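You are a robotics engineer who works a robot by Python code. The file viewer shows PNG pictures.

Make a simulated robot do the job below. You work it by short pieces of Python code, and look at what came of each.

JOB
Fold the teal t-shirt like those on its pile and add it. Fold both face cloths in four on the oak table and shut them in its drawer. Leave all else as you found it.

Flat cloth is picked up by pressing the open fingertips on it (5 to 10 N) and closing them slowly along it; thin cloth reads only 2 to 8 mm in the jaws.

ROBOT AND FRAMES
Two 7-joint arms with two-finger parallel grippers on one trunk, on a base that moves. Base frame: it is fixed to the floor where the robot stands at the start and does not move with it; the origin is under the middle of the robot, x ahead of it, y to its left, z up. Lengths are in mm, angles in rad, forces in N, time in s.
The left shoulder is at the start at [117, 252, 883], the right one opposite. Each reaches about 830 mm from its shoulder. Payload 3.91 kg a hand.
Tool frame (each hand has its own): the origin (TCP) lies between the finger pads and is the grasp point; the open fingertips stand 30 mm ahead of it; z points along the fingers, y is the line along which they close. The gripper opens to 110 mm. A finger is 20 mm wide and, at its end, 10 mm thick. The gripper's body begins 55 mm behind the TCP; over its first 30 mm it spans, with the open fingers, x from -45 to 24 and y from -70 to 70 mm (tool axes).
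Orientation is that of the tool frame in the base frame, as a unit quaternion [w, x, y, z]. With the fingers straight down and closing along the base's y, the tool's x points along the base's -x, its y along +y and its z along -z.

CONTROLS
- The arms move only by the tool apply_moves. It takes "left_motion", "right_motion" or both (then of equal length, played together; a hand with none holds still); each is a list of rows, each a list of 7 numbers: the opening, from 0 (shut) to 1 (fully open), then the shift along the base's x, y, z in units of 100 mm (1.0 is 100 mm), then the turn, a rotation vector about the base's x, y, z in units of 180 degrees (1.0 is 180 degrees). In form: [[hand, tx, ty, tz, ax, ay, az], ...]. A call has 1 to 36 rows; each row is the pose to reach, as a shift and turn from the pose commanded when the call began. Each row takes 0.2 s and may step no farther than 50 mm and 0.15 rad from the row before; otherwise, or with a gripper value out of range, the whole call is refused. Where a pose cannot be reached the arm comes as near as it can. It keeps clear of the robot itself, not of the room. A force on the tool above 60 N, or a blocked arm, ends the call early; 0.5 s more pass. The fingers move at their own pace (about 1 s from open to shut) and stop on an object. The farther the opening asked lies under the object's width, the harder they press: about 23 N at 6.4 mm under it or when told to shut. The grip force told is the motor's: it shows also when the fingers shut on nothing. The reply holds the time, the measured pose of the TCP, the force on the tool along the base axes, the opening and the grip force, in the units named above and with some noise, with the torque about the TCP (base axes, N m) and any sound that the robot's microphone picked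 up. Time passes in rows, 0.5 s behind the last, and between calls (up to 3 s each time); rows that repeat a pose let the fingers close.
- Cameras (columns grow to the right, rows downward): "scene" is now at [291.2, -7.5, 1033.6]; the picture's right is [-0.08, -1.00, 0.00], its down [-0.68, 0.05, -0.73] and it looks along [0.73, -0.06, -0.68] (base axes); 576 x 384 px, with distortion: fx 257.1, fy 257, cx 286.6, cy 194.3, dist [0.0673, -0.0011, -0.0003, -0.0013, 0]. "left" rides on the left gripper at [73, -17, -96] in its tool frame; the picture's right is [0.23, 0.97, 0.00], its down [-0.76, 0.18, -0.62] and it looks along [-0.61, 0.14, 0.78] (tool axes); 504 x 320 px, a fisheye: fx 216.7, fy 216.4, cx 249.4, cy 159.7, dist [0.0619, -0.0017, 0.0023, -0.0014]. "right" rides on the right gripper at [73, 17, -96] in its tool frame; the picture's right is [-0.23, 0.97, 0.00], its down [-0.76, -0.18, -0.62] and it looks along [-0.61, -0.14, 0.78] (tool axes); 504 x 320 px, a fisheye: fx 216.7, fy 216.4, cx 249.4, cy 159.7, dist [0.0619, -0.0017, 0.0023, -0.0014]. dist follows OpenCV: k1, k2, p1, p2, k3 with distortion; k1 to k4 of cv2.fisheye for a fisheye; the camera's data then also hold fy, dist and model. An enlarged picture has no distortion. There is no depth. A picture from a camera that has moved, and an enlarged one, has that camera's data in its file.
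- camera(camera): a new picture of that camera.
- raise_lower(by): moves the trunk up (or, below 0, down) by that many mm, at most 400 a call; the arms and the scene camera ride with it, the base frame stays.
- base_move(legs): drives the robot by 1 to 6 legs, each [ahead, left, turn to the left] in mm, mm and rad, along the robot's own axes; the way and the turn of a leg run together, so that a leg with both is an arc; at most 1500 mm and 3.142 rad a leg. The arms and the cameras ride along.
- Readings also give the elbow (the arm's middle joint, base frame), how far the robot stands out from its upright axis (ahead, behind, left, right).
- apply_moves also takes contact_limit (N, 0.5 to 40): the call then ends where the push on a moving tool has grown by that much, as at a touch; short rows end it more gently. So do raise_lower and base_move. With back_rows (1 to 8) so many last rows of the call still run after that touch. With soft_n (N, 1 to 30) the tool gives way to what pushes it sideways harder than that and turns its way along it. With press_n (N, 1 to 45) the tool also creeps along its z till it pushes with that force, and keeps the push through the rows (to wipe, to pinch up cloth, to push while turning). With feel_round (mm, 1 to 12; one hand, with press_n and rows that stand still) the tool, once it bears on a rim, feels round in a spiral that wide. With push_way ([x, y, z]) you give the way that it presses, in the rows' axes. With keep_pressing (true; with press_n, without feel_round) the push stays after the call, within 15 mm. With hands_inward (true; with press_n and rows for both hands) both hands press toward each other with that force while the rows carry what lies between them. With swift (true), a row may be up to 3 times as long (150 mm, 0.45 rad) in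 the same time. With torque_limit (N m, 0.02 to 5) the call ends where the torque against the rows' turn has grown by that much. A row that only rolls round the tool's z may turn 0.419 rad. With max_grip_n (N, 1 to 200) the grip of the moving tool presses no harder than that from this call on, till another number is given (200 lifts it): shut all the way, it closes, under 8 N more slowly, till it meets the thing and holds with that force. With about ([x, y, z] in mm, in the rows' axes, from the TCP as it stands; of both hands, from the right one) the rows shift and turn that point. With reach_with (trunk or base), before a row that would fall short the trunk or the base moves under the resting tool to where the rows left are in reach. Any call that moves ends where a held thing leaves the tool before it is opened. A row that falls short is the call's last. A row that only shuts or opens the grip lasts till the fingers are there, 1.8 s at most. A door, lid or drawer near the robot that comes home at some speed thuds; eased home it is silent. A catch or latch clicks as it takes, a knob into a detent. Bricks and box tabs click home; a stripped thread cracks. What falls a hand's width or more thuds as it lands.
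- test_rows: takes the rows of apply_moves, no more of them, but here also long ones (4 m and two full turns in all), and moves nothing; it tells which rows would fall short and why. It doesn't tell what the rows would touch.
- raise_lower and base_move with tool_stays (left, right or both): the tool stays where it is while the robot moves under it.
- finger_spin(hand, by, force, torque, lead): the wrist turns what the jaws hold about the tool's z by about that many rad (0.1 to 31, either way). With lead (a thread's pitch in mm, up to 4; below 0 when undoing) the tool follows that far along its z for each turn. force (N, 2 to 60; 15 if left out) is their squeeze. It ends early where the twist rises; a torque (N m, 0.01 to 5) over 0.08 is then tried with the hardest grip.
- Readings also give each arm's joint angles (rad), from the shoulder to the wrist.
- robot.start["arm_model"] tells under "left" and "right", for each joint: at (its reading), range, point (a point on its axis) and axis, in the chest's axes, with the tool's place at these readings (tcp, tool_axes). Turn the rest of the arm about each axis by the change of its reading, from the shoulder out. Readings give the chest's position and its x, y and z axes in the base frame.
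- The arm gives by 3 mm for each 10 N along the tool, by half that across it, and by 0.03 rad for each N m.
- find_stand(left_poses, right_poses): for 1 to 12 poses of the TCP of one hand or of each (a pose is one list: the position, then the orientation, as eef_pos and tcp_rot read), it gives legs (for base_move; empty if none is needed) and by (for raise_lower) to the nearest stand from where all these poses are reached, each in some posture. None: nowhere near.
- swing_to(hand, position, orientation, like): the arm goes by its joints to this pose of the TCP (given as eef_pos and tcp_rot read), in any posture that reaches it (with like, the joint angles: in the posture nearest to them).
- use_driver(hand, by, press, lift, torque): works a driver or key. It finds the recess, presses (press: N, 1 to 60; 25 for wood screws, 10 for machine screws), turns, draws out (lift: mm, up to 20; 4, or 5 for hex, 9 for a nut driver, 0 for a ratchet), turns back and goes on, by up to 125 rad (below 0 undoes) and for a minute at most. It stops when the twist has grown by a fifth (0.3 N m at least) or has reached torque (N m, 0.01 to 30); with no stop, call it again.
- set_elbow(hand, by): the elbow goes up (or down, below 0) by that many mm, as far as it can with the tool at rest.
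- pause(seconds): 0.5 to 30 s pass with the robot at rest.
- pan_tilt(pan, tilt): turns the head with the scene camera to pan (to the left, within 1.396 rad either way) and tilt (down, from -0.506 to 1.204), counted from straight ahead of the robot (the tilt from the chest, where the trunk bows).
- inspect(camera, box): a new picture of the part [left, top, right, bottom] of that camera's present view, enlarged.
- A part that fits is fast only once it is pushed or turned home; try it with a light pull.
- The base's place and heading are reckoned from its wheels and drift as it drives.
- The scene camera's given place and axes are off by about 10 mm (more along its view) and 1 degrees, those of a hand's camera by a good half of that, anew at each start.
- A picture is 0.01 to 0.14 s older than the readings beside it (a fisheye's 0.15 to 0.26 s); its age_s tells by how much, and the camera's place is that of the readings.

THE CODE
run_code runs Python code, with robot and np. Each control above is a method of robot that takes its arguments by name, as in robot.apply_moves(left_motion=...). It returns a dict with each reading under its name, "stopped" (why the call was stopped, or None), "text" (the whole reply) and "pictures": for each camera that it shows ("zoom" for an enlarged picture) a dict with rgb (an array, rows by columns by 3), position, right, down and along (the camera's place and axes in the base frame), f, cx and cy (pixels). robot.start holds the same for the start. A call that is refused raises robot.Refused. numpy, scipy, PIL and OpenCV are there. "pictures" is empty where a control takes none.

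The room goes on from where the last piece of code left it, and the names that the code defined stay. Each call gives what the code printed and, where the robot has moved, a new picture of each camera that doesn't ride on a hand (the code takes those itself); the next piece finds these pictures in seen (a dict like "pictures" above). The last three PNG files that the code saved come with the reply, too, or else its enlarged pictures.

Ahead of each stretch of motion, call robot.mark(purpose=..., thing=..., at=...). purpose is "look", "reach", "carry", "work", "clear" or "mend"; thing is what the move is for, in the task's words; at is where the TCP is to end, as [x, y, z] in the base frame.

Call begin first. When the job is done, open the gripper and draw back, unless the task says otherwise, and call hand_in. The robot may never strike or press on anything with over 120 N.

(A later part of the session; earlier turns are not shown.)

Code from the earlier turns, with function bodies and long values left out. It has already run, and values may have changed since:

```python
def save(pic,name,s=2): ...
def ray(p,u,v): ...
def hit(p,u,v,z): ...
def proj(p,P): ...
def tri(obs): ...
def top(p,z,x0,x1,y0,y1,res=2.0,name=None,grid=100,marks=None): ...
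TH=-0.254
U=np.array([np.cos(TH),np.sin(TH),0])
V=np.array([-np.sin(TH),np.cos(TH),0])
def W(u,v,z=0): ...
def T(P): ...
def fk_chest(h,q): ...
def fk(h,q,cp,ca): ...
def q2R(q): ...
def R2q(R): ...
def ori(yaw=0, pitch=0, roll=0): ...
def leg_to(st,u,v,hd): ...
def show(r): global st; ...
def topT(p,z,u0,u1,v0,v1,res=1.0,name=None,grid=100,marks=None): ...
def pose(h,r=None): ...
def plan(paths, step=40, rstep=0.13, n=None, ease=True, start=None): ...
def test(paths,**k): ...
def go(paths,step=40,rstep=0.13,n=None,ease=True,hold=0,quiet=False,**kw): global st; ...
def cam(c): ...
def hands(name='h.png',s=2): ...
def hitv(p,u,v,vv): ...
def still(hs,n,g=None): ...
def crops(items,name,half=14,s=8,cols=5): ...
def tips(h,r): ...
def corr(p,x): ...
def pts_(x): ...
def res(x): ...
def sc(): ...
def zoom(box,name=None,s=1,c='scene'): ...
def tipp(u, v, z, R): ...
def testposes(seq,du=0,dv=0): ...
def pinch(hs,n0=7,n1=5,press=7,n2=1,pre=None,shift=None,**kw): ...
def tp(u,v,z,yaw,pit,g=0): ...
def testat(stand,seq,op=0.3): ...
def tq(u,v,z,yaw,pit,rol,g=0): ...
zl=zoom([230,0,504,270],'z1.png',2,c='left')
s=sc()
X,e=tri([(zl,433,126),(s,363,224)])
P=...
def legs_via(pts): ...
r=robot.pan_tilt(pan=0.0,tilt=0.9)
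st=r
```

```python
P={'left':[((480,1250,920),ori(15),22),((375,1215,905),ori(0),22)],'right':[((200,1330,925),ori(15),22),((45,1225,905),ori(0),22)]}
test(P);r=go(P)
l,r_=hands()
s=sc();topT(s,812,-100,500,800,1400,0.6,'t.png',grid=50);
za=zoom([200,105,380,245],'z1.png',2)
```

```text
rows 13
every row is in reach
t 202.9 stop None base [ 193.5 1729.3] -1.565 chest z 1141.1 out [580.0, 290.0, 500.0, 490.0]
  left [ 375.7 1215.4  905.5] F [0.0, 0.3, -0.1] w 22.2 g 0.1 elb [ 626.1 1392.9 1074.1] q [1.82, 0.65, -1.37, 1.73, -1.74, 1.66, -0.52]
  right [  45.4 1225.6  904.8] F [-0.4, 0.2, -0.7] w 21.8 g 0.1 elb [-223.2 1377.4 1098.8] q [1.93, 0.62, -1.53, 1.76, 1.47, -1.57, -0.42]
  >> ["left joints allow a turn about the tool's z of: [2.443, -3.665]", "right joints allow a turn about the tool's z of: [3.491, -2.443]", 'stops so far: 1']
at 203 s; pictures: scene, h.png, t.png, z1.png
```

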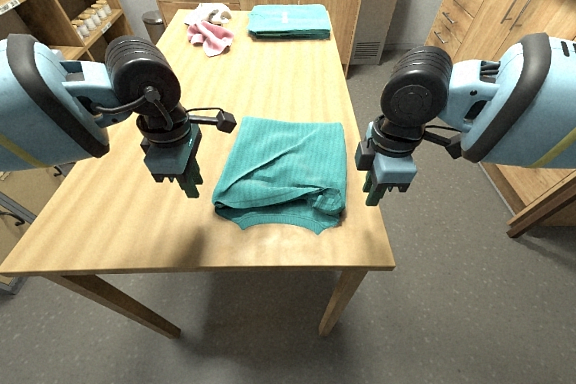

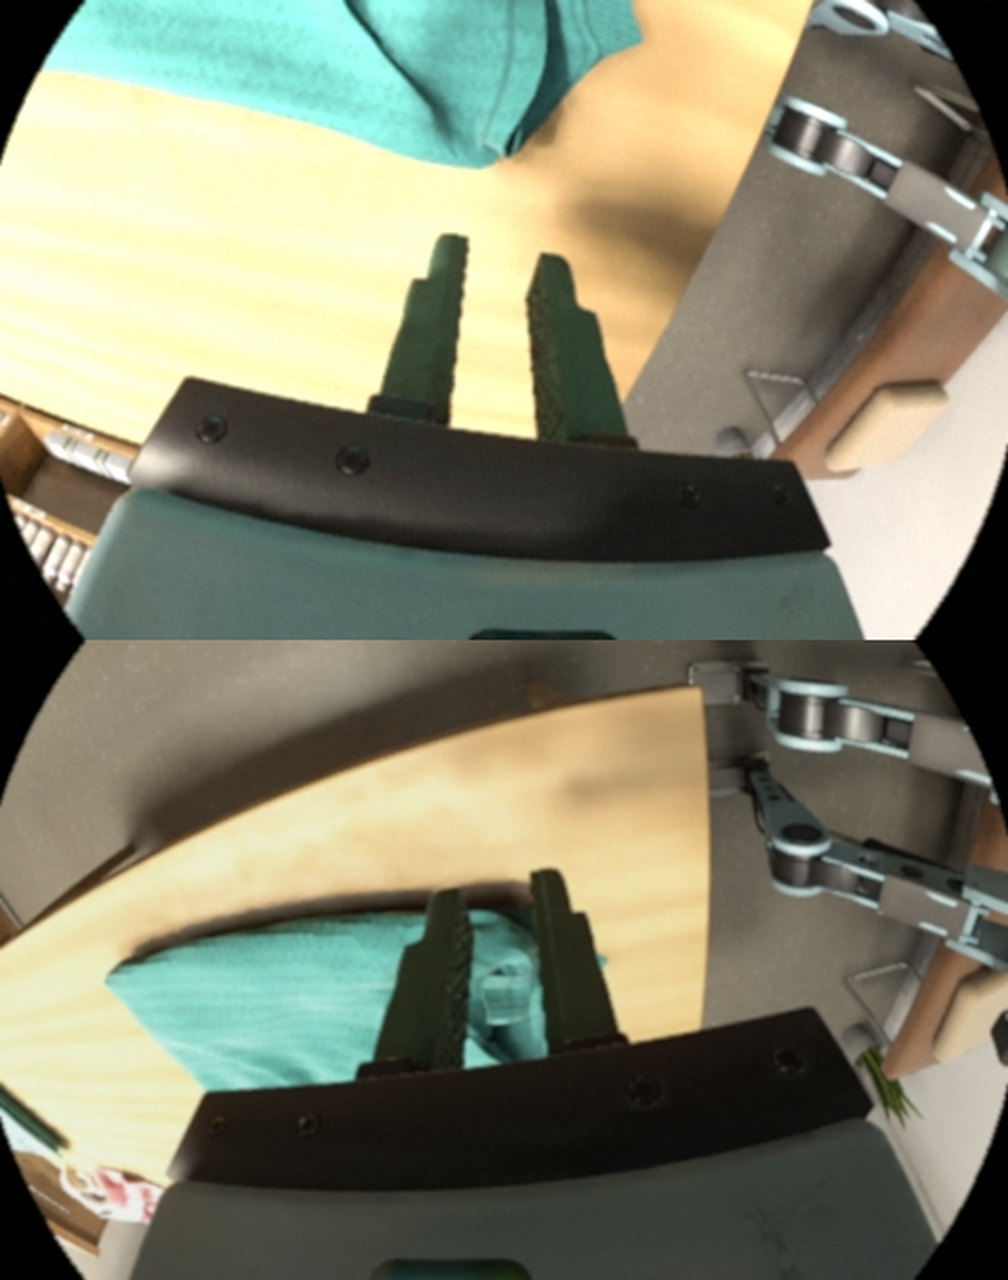

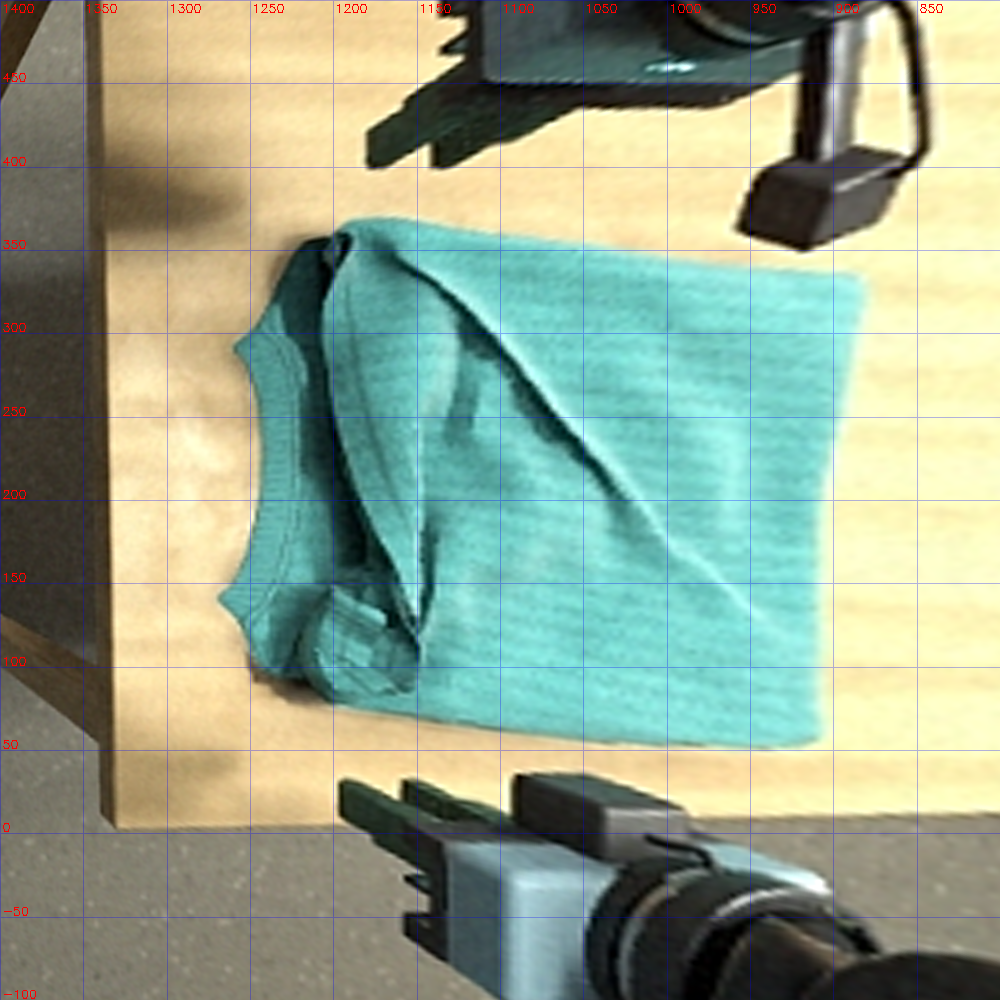

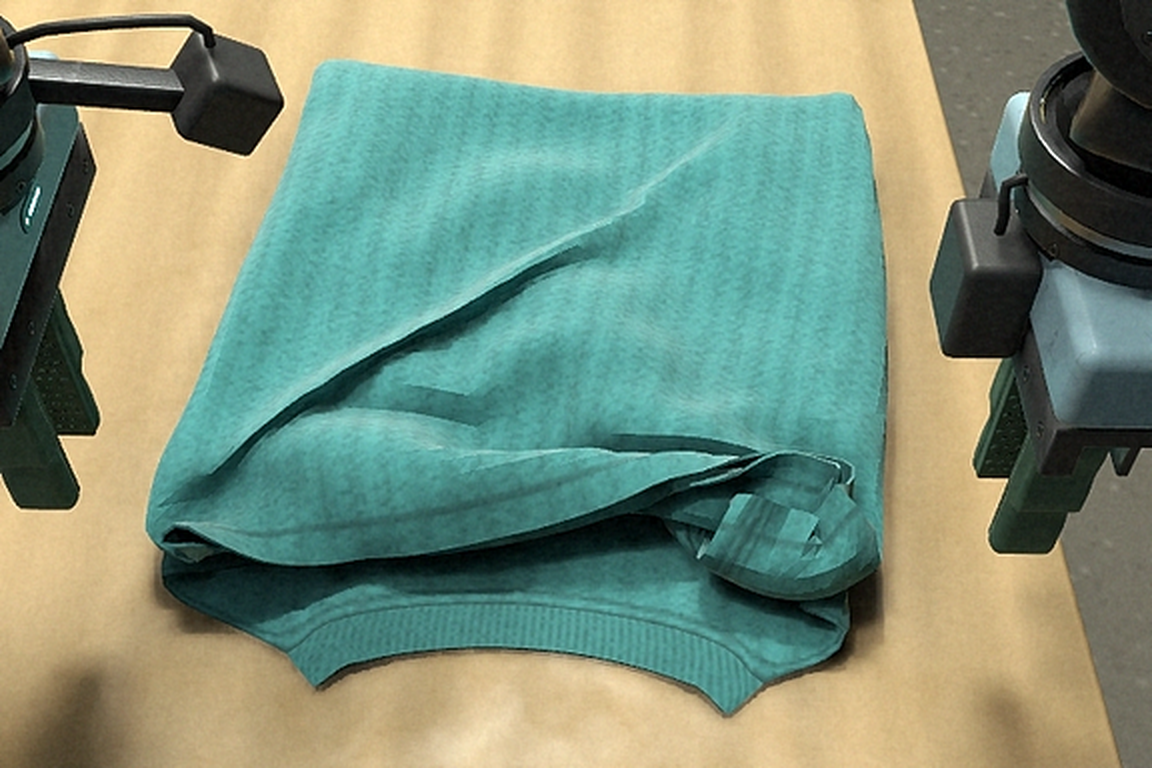

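```python
robot.mark(purpose='work',thing='teal t-shirt',at=list(W(105,1250,856)))
r=go({'right':[((90,1150,895),ori(0),0),((112,1128,858),ori(0),0)]},step=28,quiet=True)
show(r)
r=go({'right':[((110,1185,855),ori(0),0),((104,1250,853),ori(0),0),((70,1275,895),ori(0),0)]},step=20)
za=zoom([200,105,380,245],'z1.png',2)
l,r_=hands()
```

```text
t 204.5 stop None base [ 193.5 1729.3] -1.565 chest z 1140.7 out [660.0, 290.0, 500.0, 380.0]
  left [ 375.7 1215.2  905.7] F [0.0, 0.1, -0.1] w 22.2 g 0.1 elb [ 626.1 1392.9 1074.1] q [1.82, 0.65, -1.37, 1.73, -1.74, 1.66, -0.52]
  right [ 112.3 1127.2  858.2] F [-0.3, 0.2, -0.6] w 0.0 g 18.2 elb [-110.2 1339.5 1079.1] q [1.88, 0.26, -1.55, 1.15, 1.44, -1.48, -0.67]
  >> ["right joints allow a turn about the tool's z of: [3.665, -2.269]", 'stops so far: 1']
t 207.2 stop None base [ 193.4 1729.4] -1.565 chest z 1141.8 out [580.0, 290.0, 500.0, 480.0]
  left [ 375.7 1215.4  905.5] F [0.1, 0.1, -0.3] w 22.2 g 0.1 elb [ 626.1 1393.2 1074.9] q [1.82, 0.65, -1.37, 1.73, -1.74, 1.66, -0.52]
  right [  69.2 1275.3  895.1] F [-0.7, -0.1, -0.6] w 0.0 g 18.0 elb [-222.6 1378.5 1093. ] q [1.91, 0.61, -1.55, 1.94, 1.44, -1.55, -0.24]
  >> ["right joints allow a turn about the tool's z of: [3.316, -2.618]", 'stops so far: 1']
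at 207 s; pictures: scene, z1.png, h.png
```

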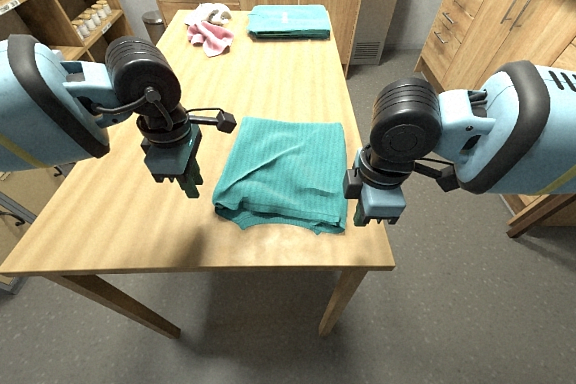

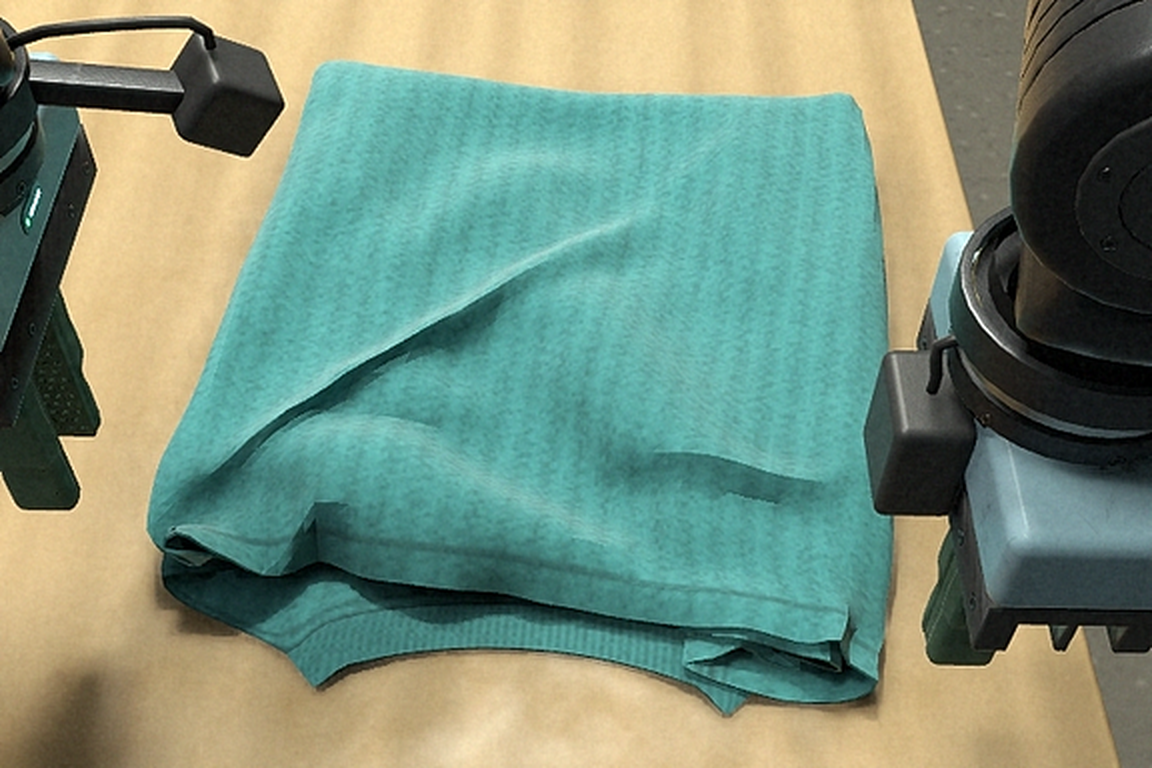

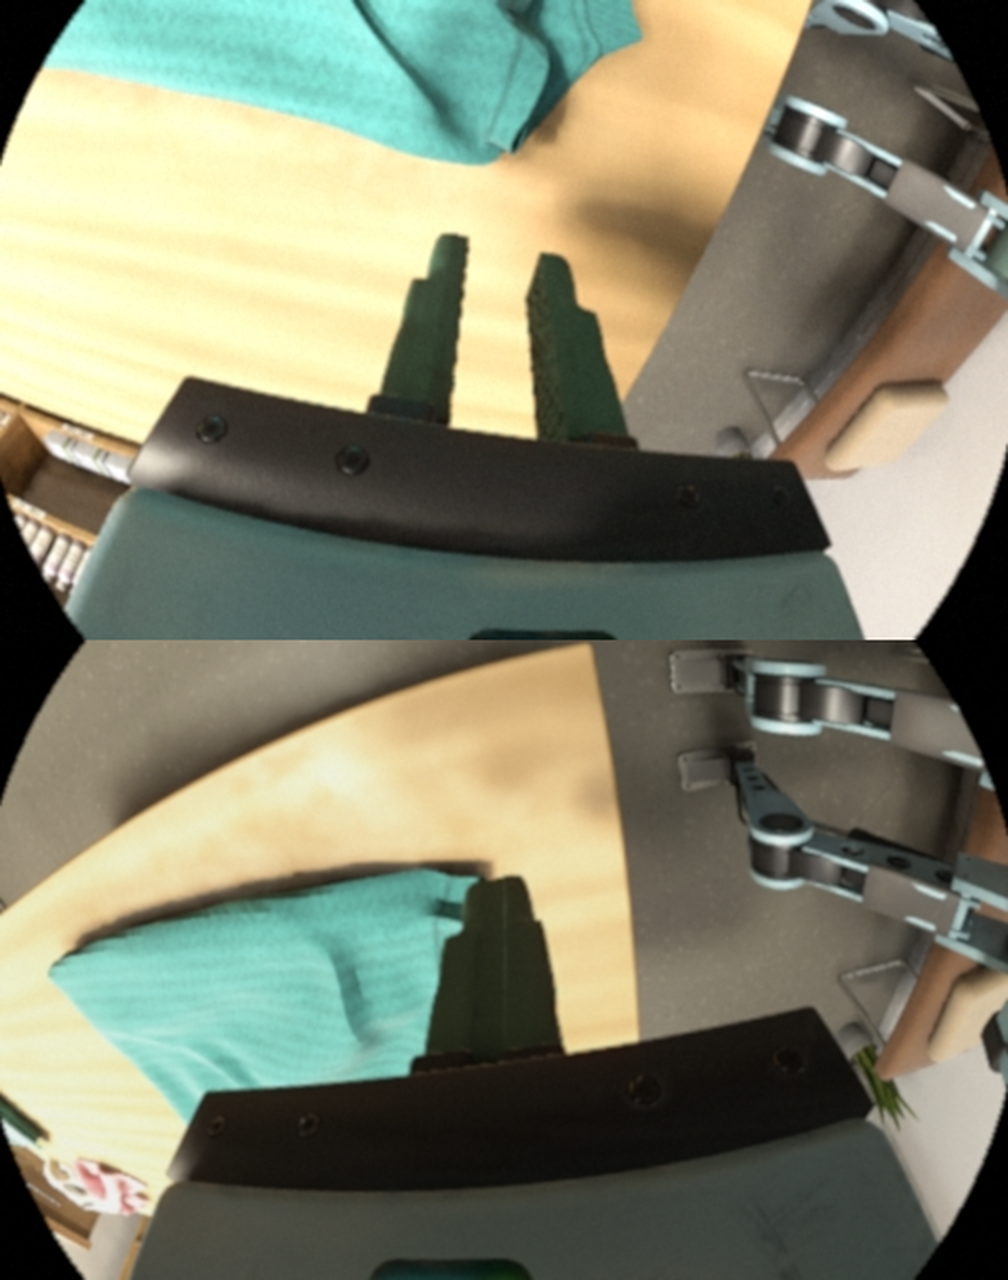

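```python
s=sc();topT(s,808,-50,450,800,1400,0.6,'t0.png',grid=50);
robot.mark(purpose='reach',thing='teal t-shirt',at=list(W(328,1156,845)))
r=go({'left':[((335,1165,890),ori(0),0),((328,1156,853),ori(0),0)],'right':[((105,1200,890),ori(0),0),((110,1190,856),ori(0),0)]},step=26,quiet=True)
robot.mark(purpose='work',thing='teal t-shirt',at=list(W(328,1308,840)))
o={}
for h,d in (('left',(-2,152)),('right',(-4,120))):
    dd=(d[0]*U+d[1]*V)/100
    o[h+'_motion']=[[0,0,0,0,0,0,0]]*9+[[0]+(dd*f).tolist()+[0,0,8*f/180] for f in (1-np.cos(np.linspace(0,np.pi,13)[1:]))/2]
r=robot.apply_moves(**o,press_n=4);show(r)
za=zoom([170,130,420,320],'z1.png',2)
s=sc();topT(s,808,-50,450,850,1450,0.6,'t.png',grid=50);
```

```text
t 214.0 stop None base [ 193.5 1729.3] -1.565 chest z 1141.0 out [490.0, 290.0, 490.0, 450.0]
  left [ 325.6 1307.5  834.5] F [-0.1, -1.9, 4.6] w 0.0 g 17.3 elb [ 620.9 1405.3 1023.9] q [1.65, 0.63, -1.44, 2.01, -1.91, 1.6, -0.09]
  right [ 106.5 1309.5  839.5] F [-1.0, -1.4, 3.6] w 0.0 g 18.3 elb [-194.6 1371.1 1056.1] q [1.8, 0.52, -1.61, 1.97, 1.31, -1.51, -0.24]
  >> ["left joints allow a turn about the tool's z of: [2.967, -3.316]", "right joints allow a turn about the tool's z of: [3.491, -2.793]", 'stops so far: 1']
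at 216 s; pictures: scene, t0.png, z1.png, t.png
```

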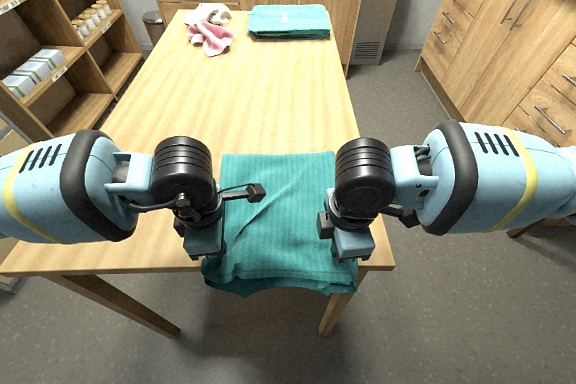

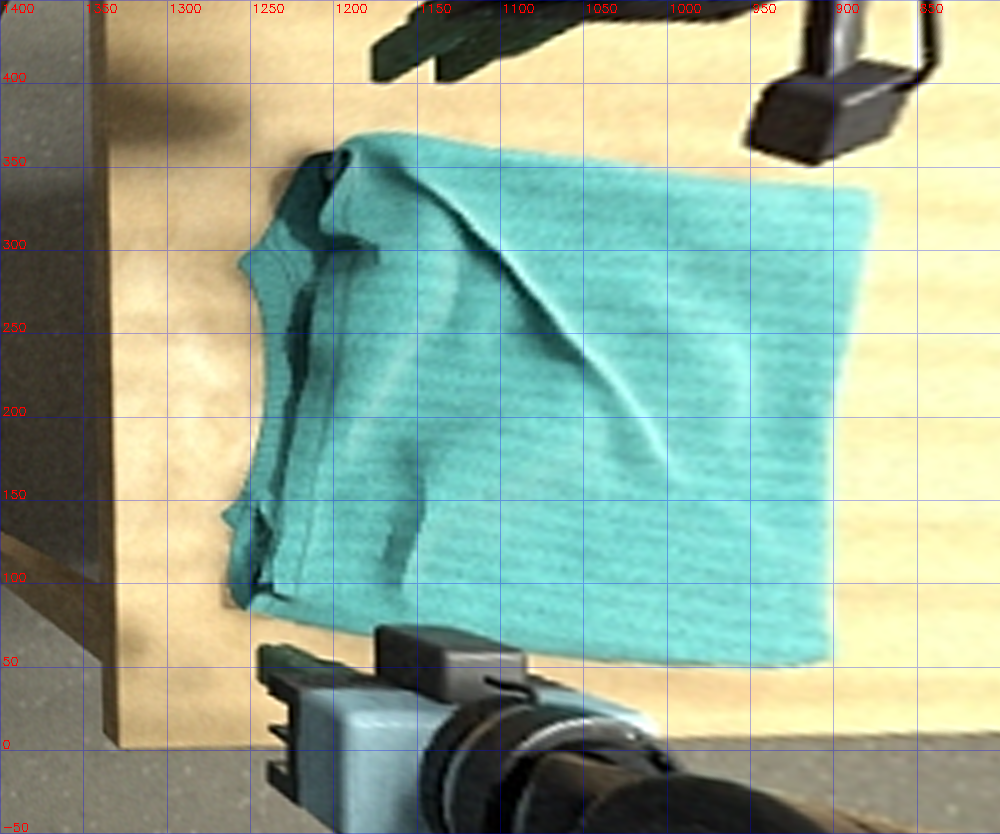

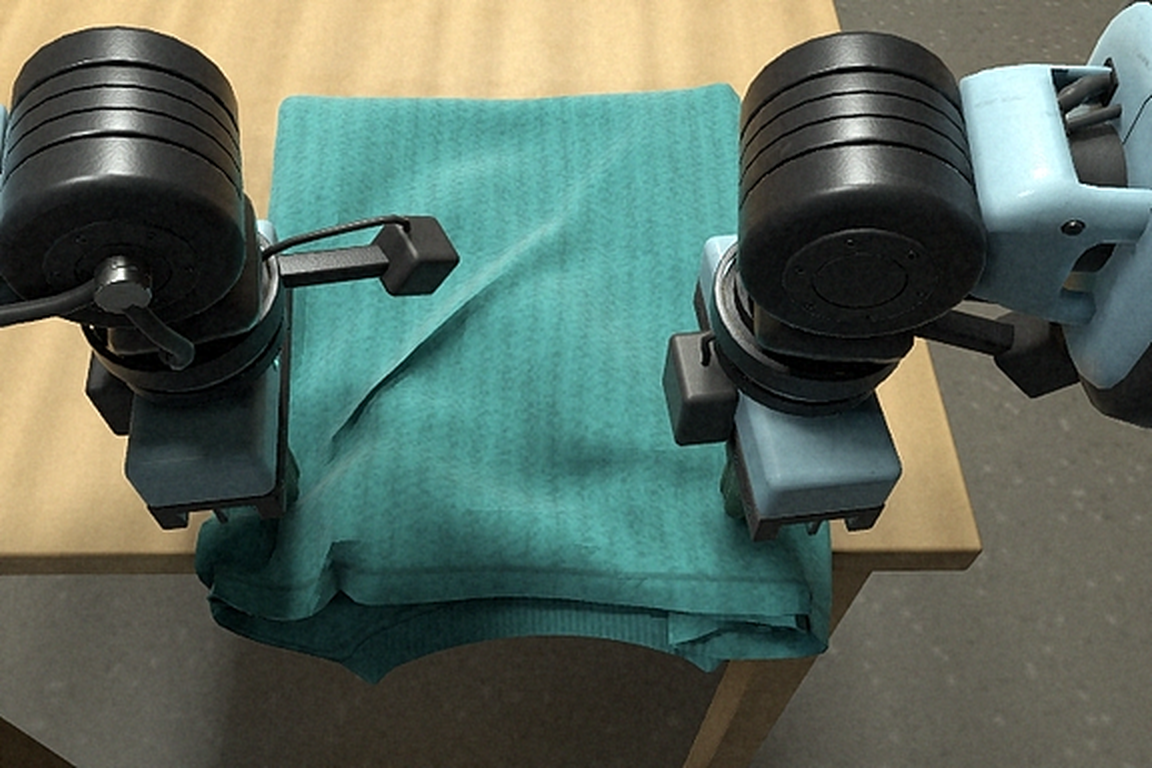

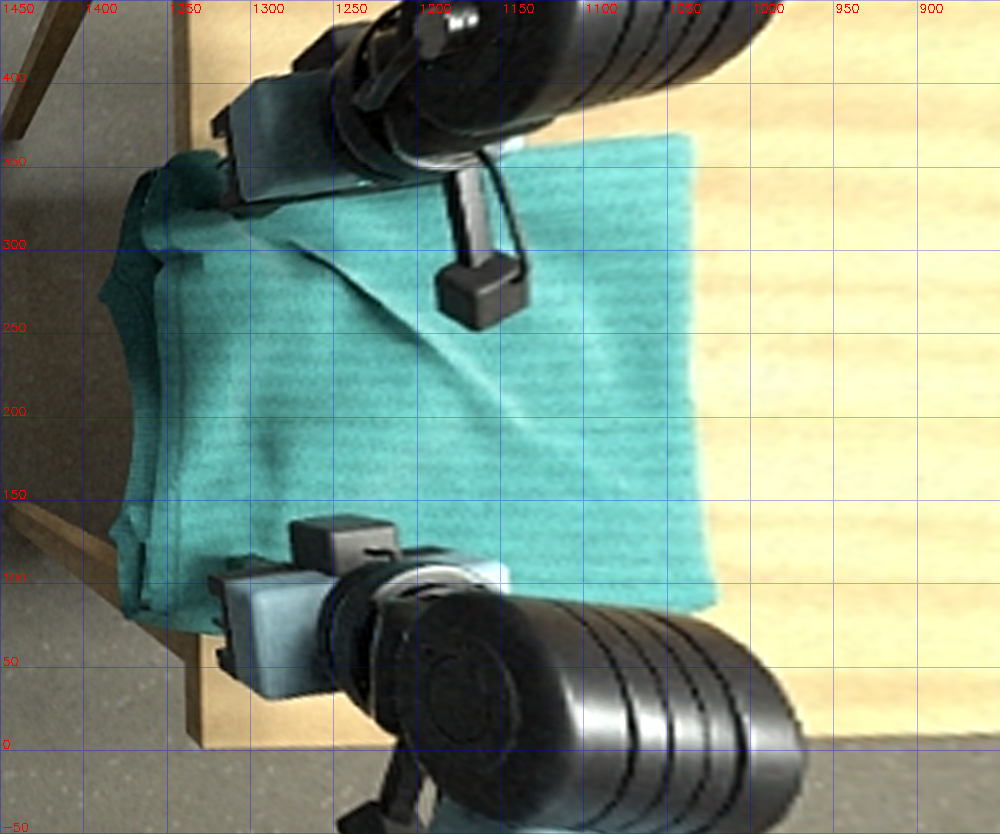

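```python
dd=8*V/100
r=robot.apply_moves(left_motion=[[0]+(dd*f).tolist()+[0,0,0] for f in (.5,1)],right_motion=[[0]+(dd*f).tolist()+[0,0,0] for f in (.5,1)],press_n=4);st=r
robot.mark(purpose='reach',thing='teal t-shirt',at=list(W(322,1364,803)))
P={'left':[((325,1322,880),ori(6,0,-8),10),((324,1400,885),ori(3,0,-45),50),((322,1445,815),ori(1,0,-85),72)],
   'right':[((107,1324,885),ori(6,0,-8),10),((108,1400,885),ori(3,0,-45),50),((108,1445,815),ori(1,0,-85),72)]}
test(P)
testposes({'left':[(p,R) for p,R,g in P['left']]+[((322,1365,803),ori(1,0,-85)),((322,1300,950),ori(1,0,-50)),((322,1220,1150),ori(1,0,-15))],
           'right':[(p,R) for p,R,g in P['right']]+[((108,1362,805),ori(1,0,-85)),((108,1300,950),ori(1,0,-50)),((108,1220,1150),ori(1,0,-15))]})
```

```text
rows 14
left hand would fall short: row 6, 7, 8, 9, 10, 11, 12, 13, 14 (row 6: joint 4 at its end (1 is at the shoulder); short by 12.0 mm and 0.07 rad; no clear posture reaches the last pose from here; it does with the base -100.0 mm ahead and 0.0 to the left; it does with the tool turned by [-0.175, 0.07, -0.175] rad about the base axes; with reach_with the robot looks for a place from which the rows are in reach)
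right hand would fall short: row 7, 8, 9, 10, 11, 12, 13, 14 (row 7: joint 4 at its end (1 is at the shoulder); short by 13.0 mm and 0.105 rad; another posture of the arm reaches the last pose; with reach_with the robot looks for a place from which the rows are in reach)
left hand would fall short: row 2, 3, 4, 5 (row 2: joint 4 at its end (1 is at the shoulder); short by 33.0 mm and 0.262 rad; another posture of the arm reaches the last pose; with reach_with the robot looks for a place from which the rows are in reach)
right hand would fall short: row 2, 3, 4, 5 (row 2: joint 4 at its end (1 is at the shoulder); short by 18.0 mm and 0.14 rad; another posture of the arm reaches the last pose; with reach_with the robot looks for a place from which the rows are in reach)
at 221 s; pictures: scene
```

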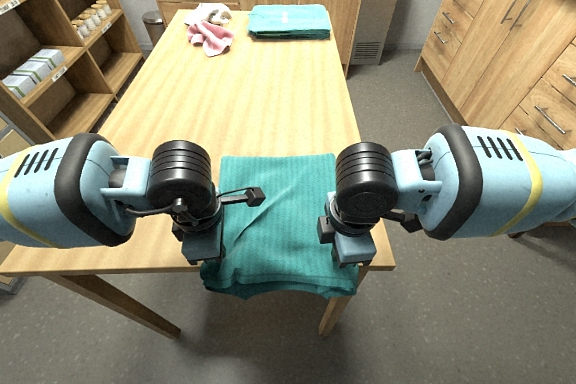

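```python
r=go({'left':[((325,1320,878),ori(7,0,-6),14)],'right':[((107,1322,882),ori(7,0,-6),14)]},step=25,quiet=True)
r=robot.base_move(legs=[leg_to(st,205,1870,np.radians(-90))]);show(r)
P={'left':[((326,1452,850),ori(3,0,-50),55),((322,1432,808),ori(1,0,-85),72)],
   'right':[((110,1452,850),ori(3,0,-50),55),((108,1432,808),ori(1,0,-85),72)]}
test(P)
testposes({'left':[(p,R) for p,R,g in P['left']]+[((322,1365,803),ori(1,0,-85)),((322,1340,950),ori(1,0,-50)),((322,1300,1180),ori(1,0,-20))],
           'right':[(p,R) for p,R,g in P['right']]+[((108,1362,805),ori(1,0,-85)),((108,1340,950),ori(1,0,-50)),((108,1300,1180),ori(1,0,-20))]})
```

```text
t 224.7 stop None base [ 206.7 1871.4] -1.562 chest z 1141.2 out [470.0, 290.0, 500.0, 460.0]
  left [ 334.  1460.2  876.6] F [0.3, 0.3, -0.1] w 14.1 g 0.0 elb [ 634.5 1538.9 1040.9] q [1.7, 0.64, -1.41, 2.15, -1.93, 1.67, 0.01]
  right [ 115.7 1464.2  879.6] F [-0.6, -0.2, -0.5] w 14.1 g 0.1 elb [-192.  1511.2 1074. ] q [1.85, 0.54, -1.57, 2.11, 1.28, -1.57, -0.12]
  >> ['stops so far: 1']
rows 13
left hand would fall short: row 9, 10, 11, 12, 13 (row 9: joint 3, 5 at its end (1 is at the shoulder); short by 4.0 mm and 0.052 rad; another posture of the arm reaches the last pose; with reach_with the robot looks for a place from which the rows are in reach)
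left hand would fall short: row 2, 3, 4 (row 2: joint 3, 5 at its end (1 is at the shoulder); short by 33.0 mm and 0.419 rad; another posture of the arm reaches the last pose; with reach_with the robot looks for a place from which the rows are in reach)
at 225 s; pictures: scene
```

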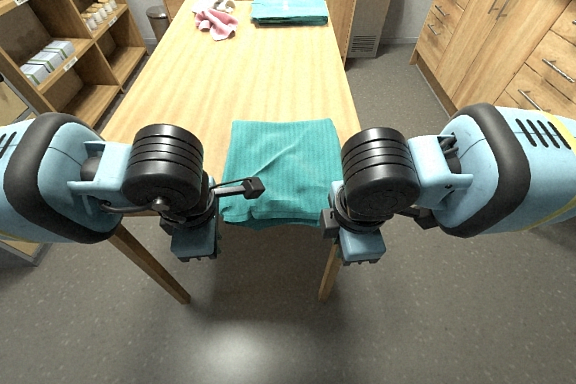

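```python
P={'right':[((100,1456,850),ori(3,0,-50),55),((106,1440,808),ori(1,0,-85),72)]}
r=go(P)
q=r['right_joint angles']
try:
    r=robot.swing_to(hand='left',position=list(W(324,1445,812)),orientation=R2q(ori(181,0,-85)),like=q);show(r)
except robot.Refused as e: print('refused',e)
l,r_=hands()
```

```text
t 227.9 stop None base [ 206.7 1871.7] -1.562 chest z 1141.2 out [470.0, 290.0, 500.0, 450.0]
  left [ 334.1 1460.   876.2] F [0.2, 0.2, -0.3] w 14.1 g 0.0 elb [ 634.5 1539.8 1040.8] q [1.7, 0.64, -1.41, 2.15, -1.93, 1.67, 0.0]
  right [ 105.7 1440.1  807.8] F [1.8, -0.8, -0.7] w 73.0 g 0.0 elb [-172.2 1563.8  941. ] q [1.43, 0.47, -2.05, 2.04, -0.71, -1.82, 0.33]
  >> ["right joints allow a turn about the tool's z of: [3.316, -3.665]", 'stops so far: 1']
t 233.6 stop None base [ 206.7 1871.7] -1.562 chest z 1141.6 out [470.0, 290.0, 480.0, 450.0]
  left [ 324.1 1445.5  811.4] F [0.8, -0.4, 0.3] w 14.1 g 0.0 elb [ 609.1 1586.   934. ] q [1.36, 0.55, -1.99, 2.08, -0.78, -1.77, 0.32]
  right [ 105.5 1440.   807.8] F [1.8, -0.9, -0.9] w 73.0 g 0.1 elb [-172.2 1563.8  941. ] q [1.43, 0.47, -2.05, 2.04, -0.71, -1.82, 0.33]
  >> ['stops so far: 1']
at 234 s; pictures: scene, h.png
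```

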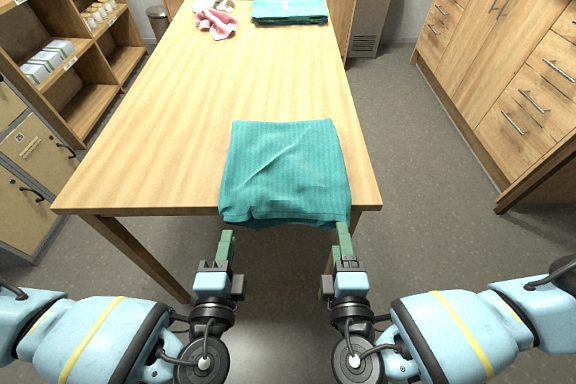

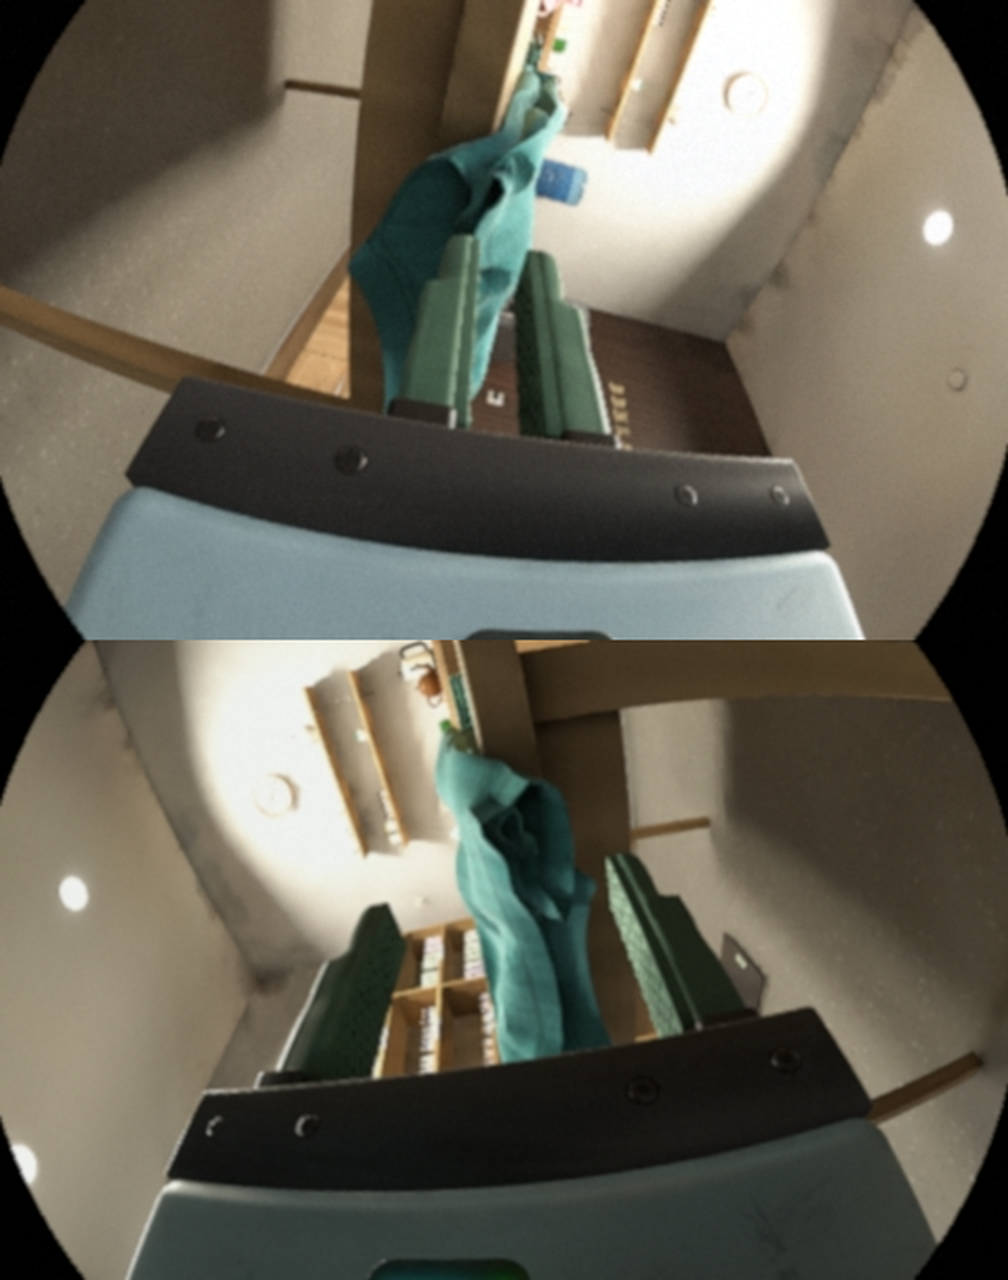

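```python
za=zoom([205,165,365,255],'z1.png',2)
zl=zoom([160,20,310,170],'z2.png',2,c='left');zr=zoom([190,30,340,180],'z3.png',2,c='right')
```

```text
at 234 s; pictures: z1.png, z2.png, z3.png
```

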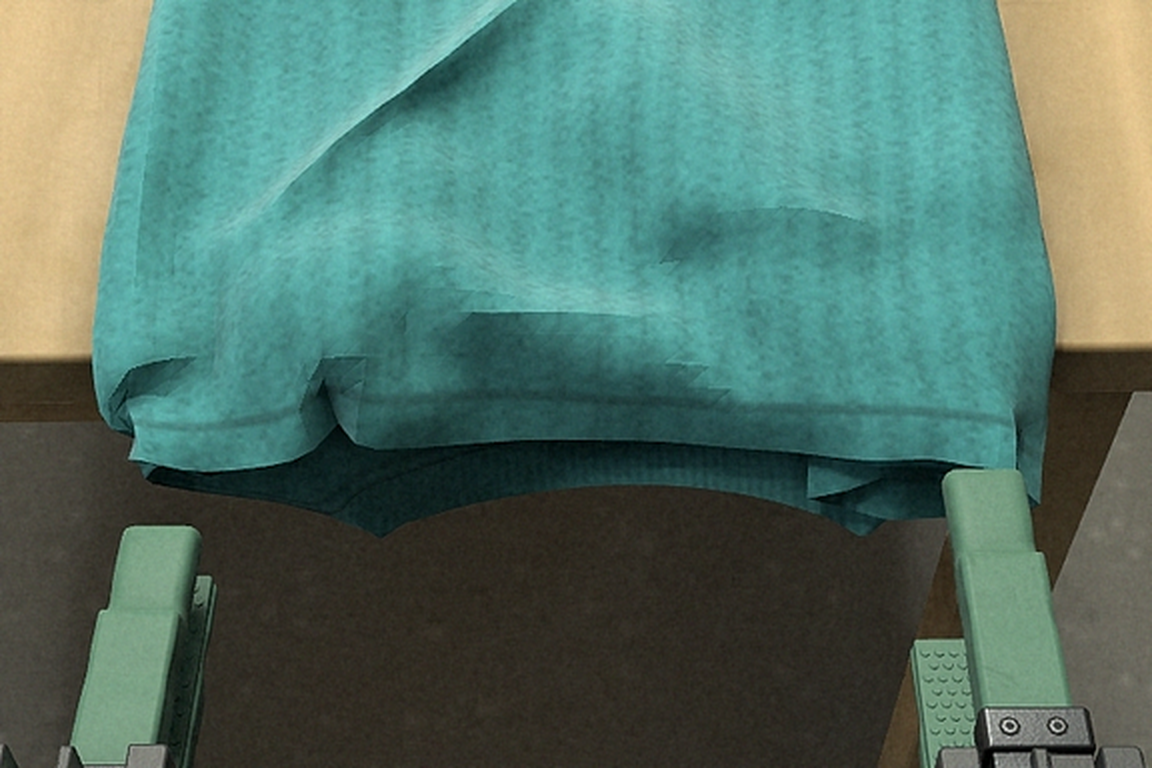

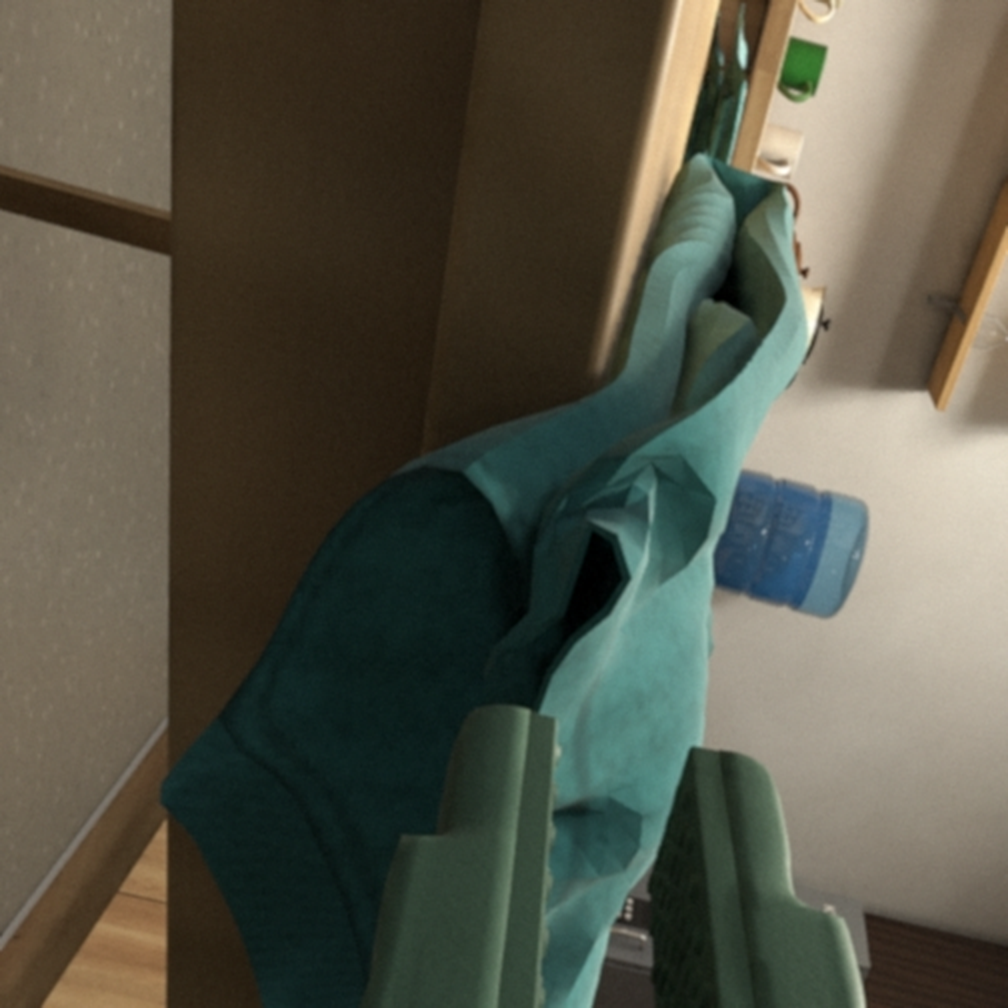

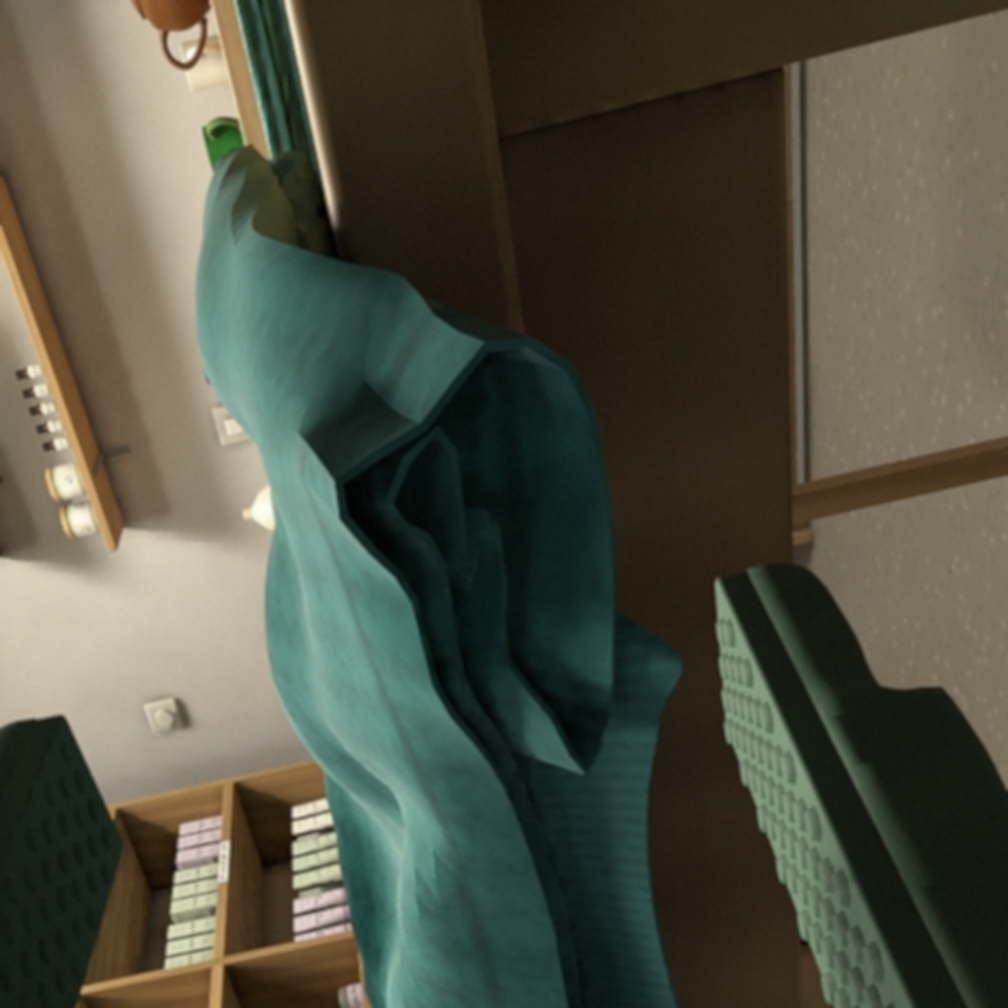

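```python
for n,a,zz,b in (('neckL',(380,537),zl,(163,797)),('hemL',(131,460),zl,(592,522)),('shL',(143,470),zl,(470,468)),('neckR',(863,537),zr,(682,665)),('hemR',(1016,470),zr,(342,485)),('flapR',(810,498),zr,(585,772)),('cornR',(1040,500),zr,(485,343))):
    X,e=tri([(za,a[0]/2,a[1]/2),(zz,b[0]/2,b[1]/2)]);print(n,T(X),e)
print('edge',T(hit(za,20,358/2,800)),T(hit(za,550,348/2,800)))
for px in ((600,370),(690,0),(425,450),(480,0)): print(hitv(zl,px[0]/2,px[1]/2,1330))
for px in ((340,240),(293,0),(522,330),(480,0)): print(hitv(zr,px[0]/2,px[1]/2,1324))
```

```text
neckL [ 274.8 1367.3  741.9] [array([4.3, 5.2]), array([ 8.7, -9.4])]
hemL [ 341.6 1373.9  800.7] [array([5.8, 3.2]), array([  9.1, -11.3])]
shL [ 342.2 1366.6  782.6] [array([6.3, 3.7]), array([  9.9, -12.6])]
neckR [ 127.6 1376.8  765. ] [array([-1.9,  1.8]), array([-3.5, -4.4])]
hemR [  89.2 1378.2  806.8] [array([-3.3,  1.7]), array([-5.2, -7. ])]
flapR [ 145.1 1372.4  780.4] [array([-2.1,  2. ]), array([-3.5, -4.4])]
cornR [  77.5 1375.3  785.7] [array([-2.8,  1.4]), array([-4.3, -6.4])]
edge [ 379.3 1334.8  800. ] [  53.7 1328.7  800. ]
[ 346.8 1330.   794. ]
[ 395.8 1330.   794.6]
[ 326.9 1330.   768.4]
[ 388.6 1330.   766.4]
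[  74.  1324.   799.2]
[  43.3 1324.   798.6]
[  93.4 1324.   773.6]
[  48.9 1324.   773.1]
at 234 s; pictures: none, as the robot has not moved
```

```python
RL=ori(181,0,-85);RR=ori(1,0,-85)
robot.mark(purpose='reach',thing='teal t-shirt',at=list(W(324,1366,802)))
r=go({'left':[((324,1425,792),RL,82),((324,1385,790),RL,82)],'right':[((104,1420,799),RR,78),((104,1380,798),RR,78)]},step=22,quiet=True)
r=go({'left':[((324,1369,790),RL,82)],'right':[((104,1363,798),RR,78)]},n=3,ease=False,contact_limit=4)
l,r_=hands()
za=zoom([205,165,365,255],'z1.png',2)
```

```text
t 235.9 stop None base [ 206.7 1871.7] -1.562 chest z 1140.6 out [540.0, 290.0, 470.0, 450.0]
  left [ 324.2 1369.2  791. ] F [0.5, -0.2, 0.4] w 82.1 g 0.1 elb [ 600.8 1570.4  945.3] q [1.42, 0.53, -1.92, 1.87, -0.69, -1.56, 0.41]
  right [ 104.4 1362.9  797.2] F [1.7, -0.9, -0.8] w 78.1 g 0.1 elb [-169.9 1554.5  952.1] q [1.46, 0.47, -1.96, 1.84, -0.63, -1.61, 0.38]
  >> ["left joints allow a turn about the tool's z of: [3.84, -3.491]", "right joints allow a turn about the tool's z of: [3.491, -3.84]", 'stops so far: 1']
at 236 s; pictures: scene, h.png, z1.png
```

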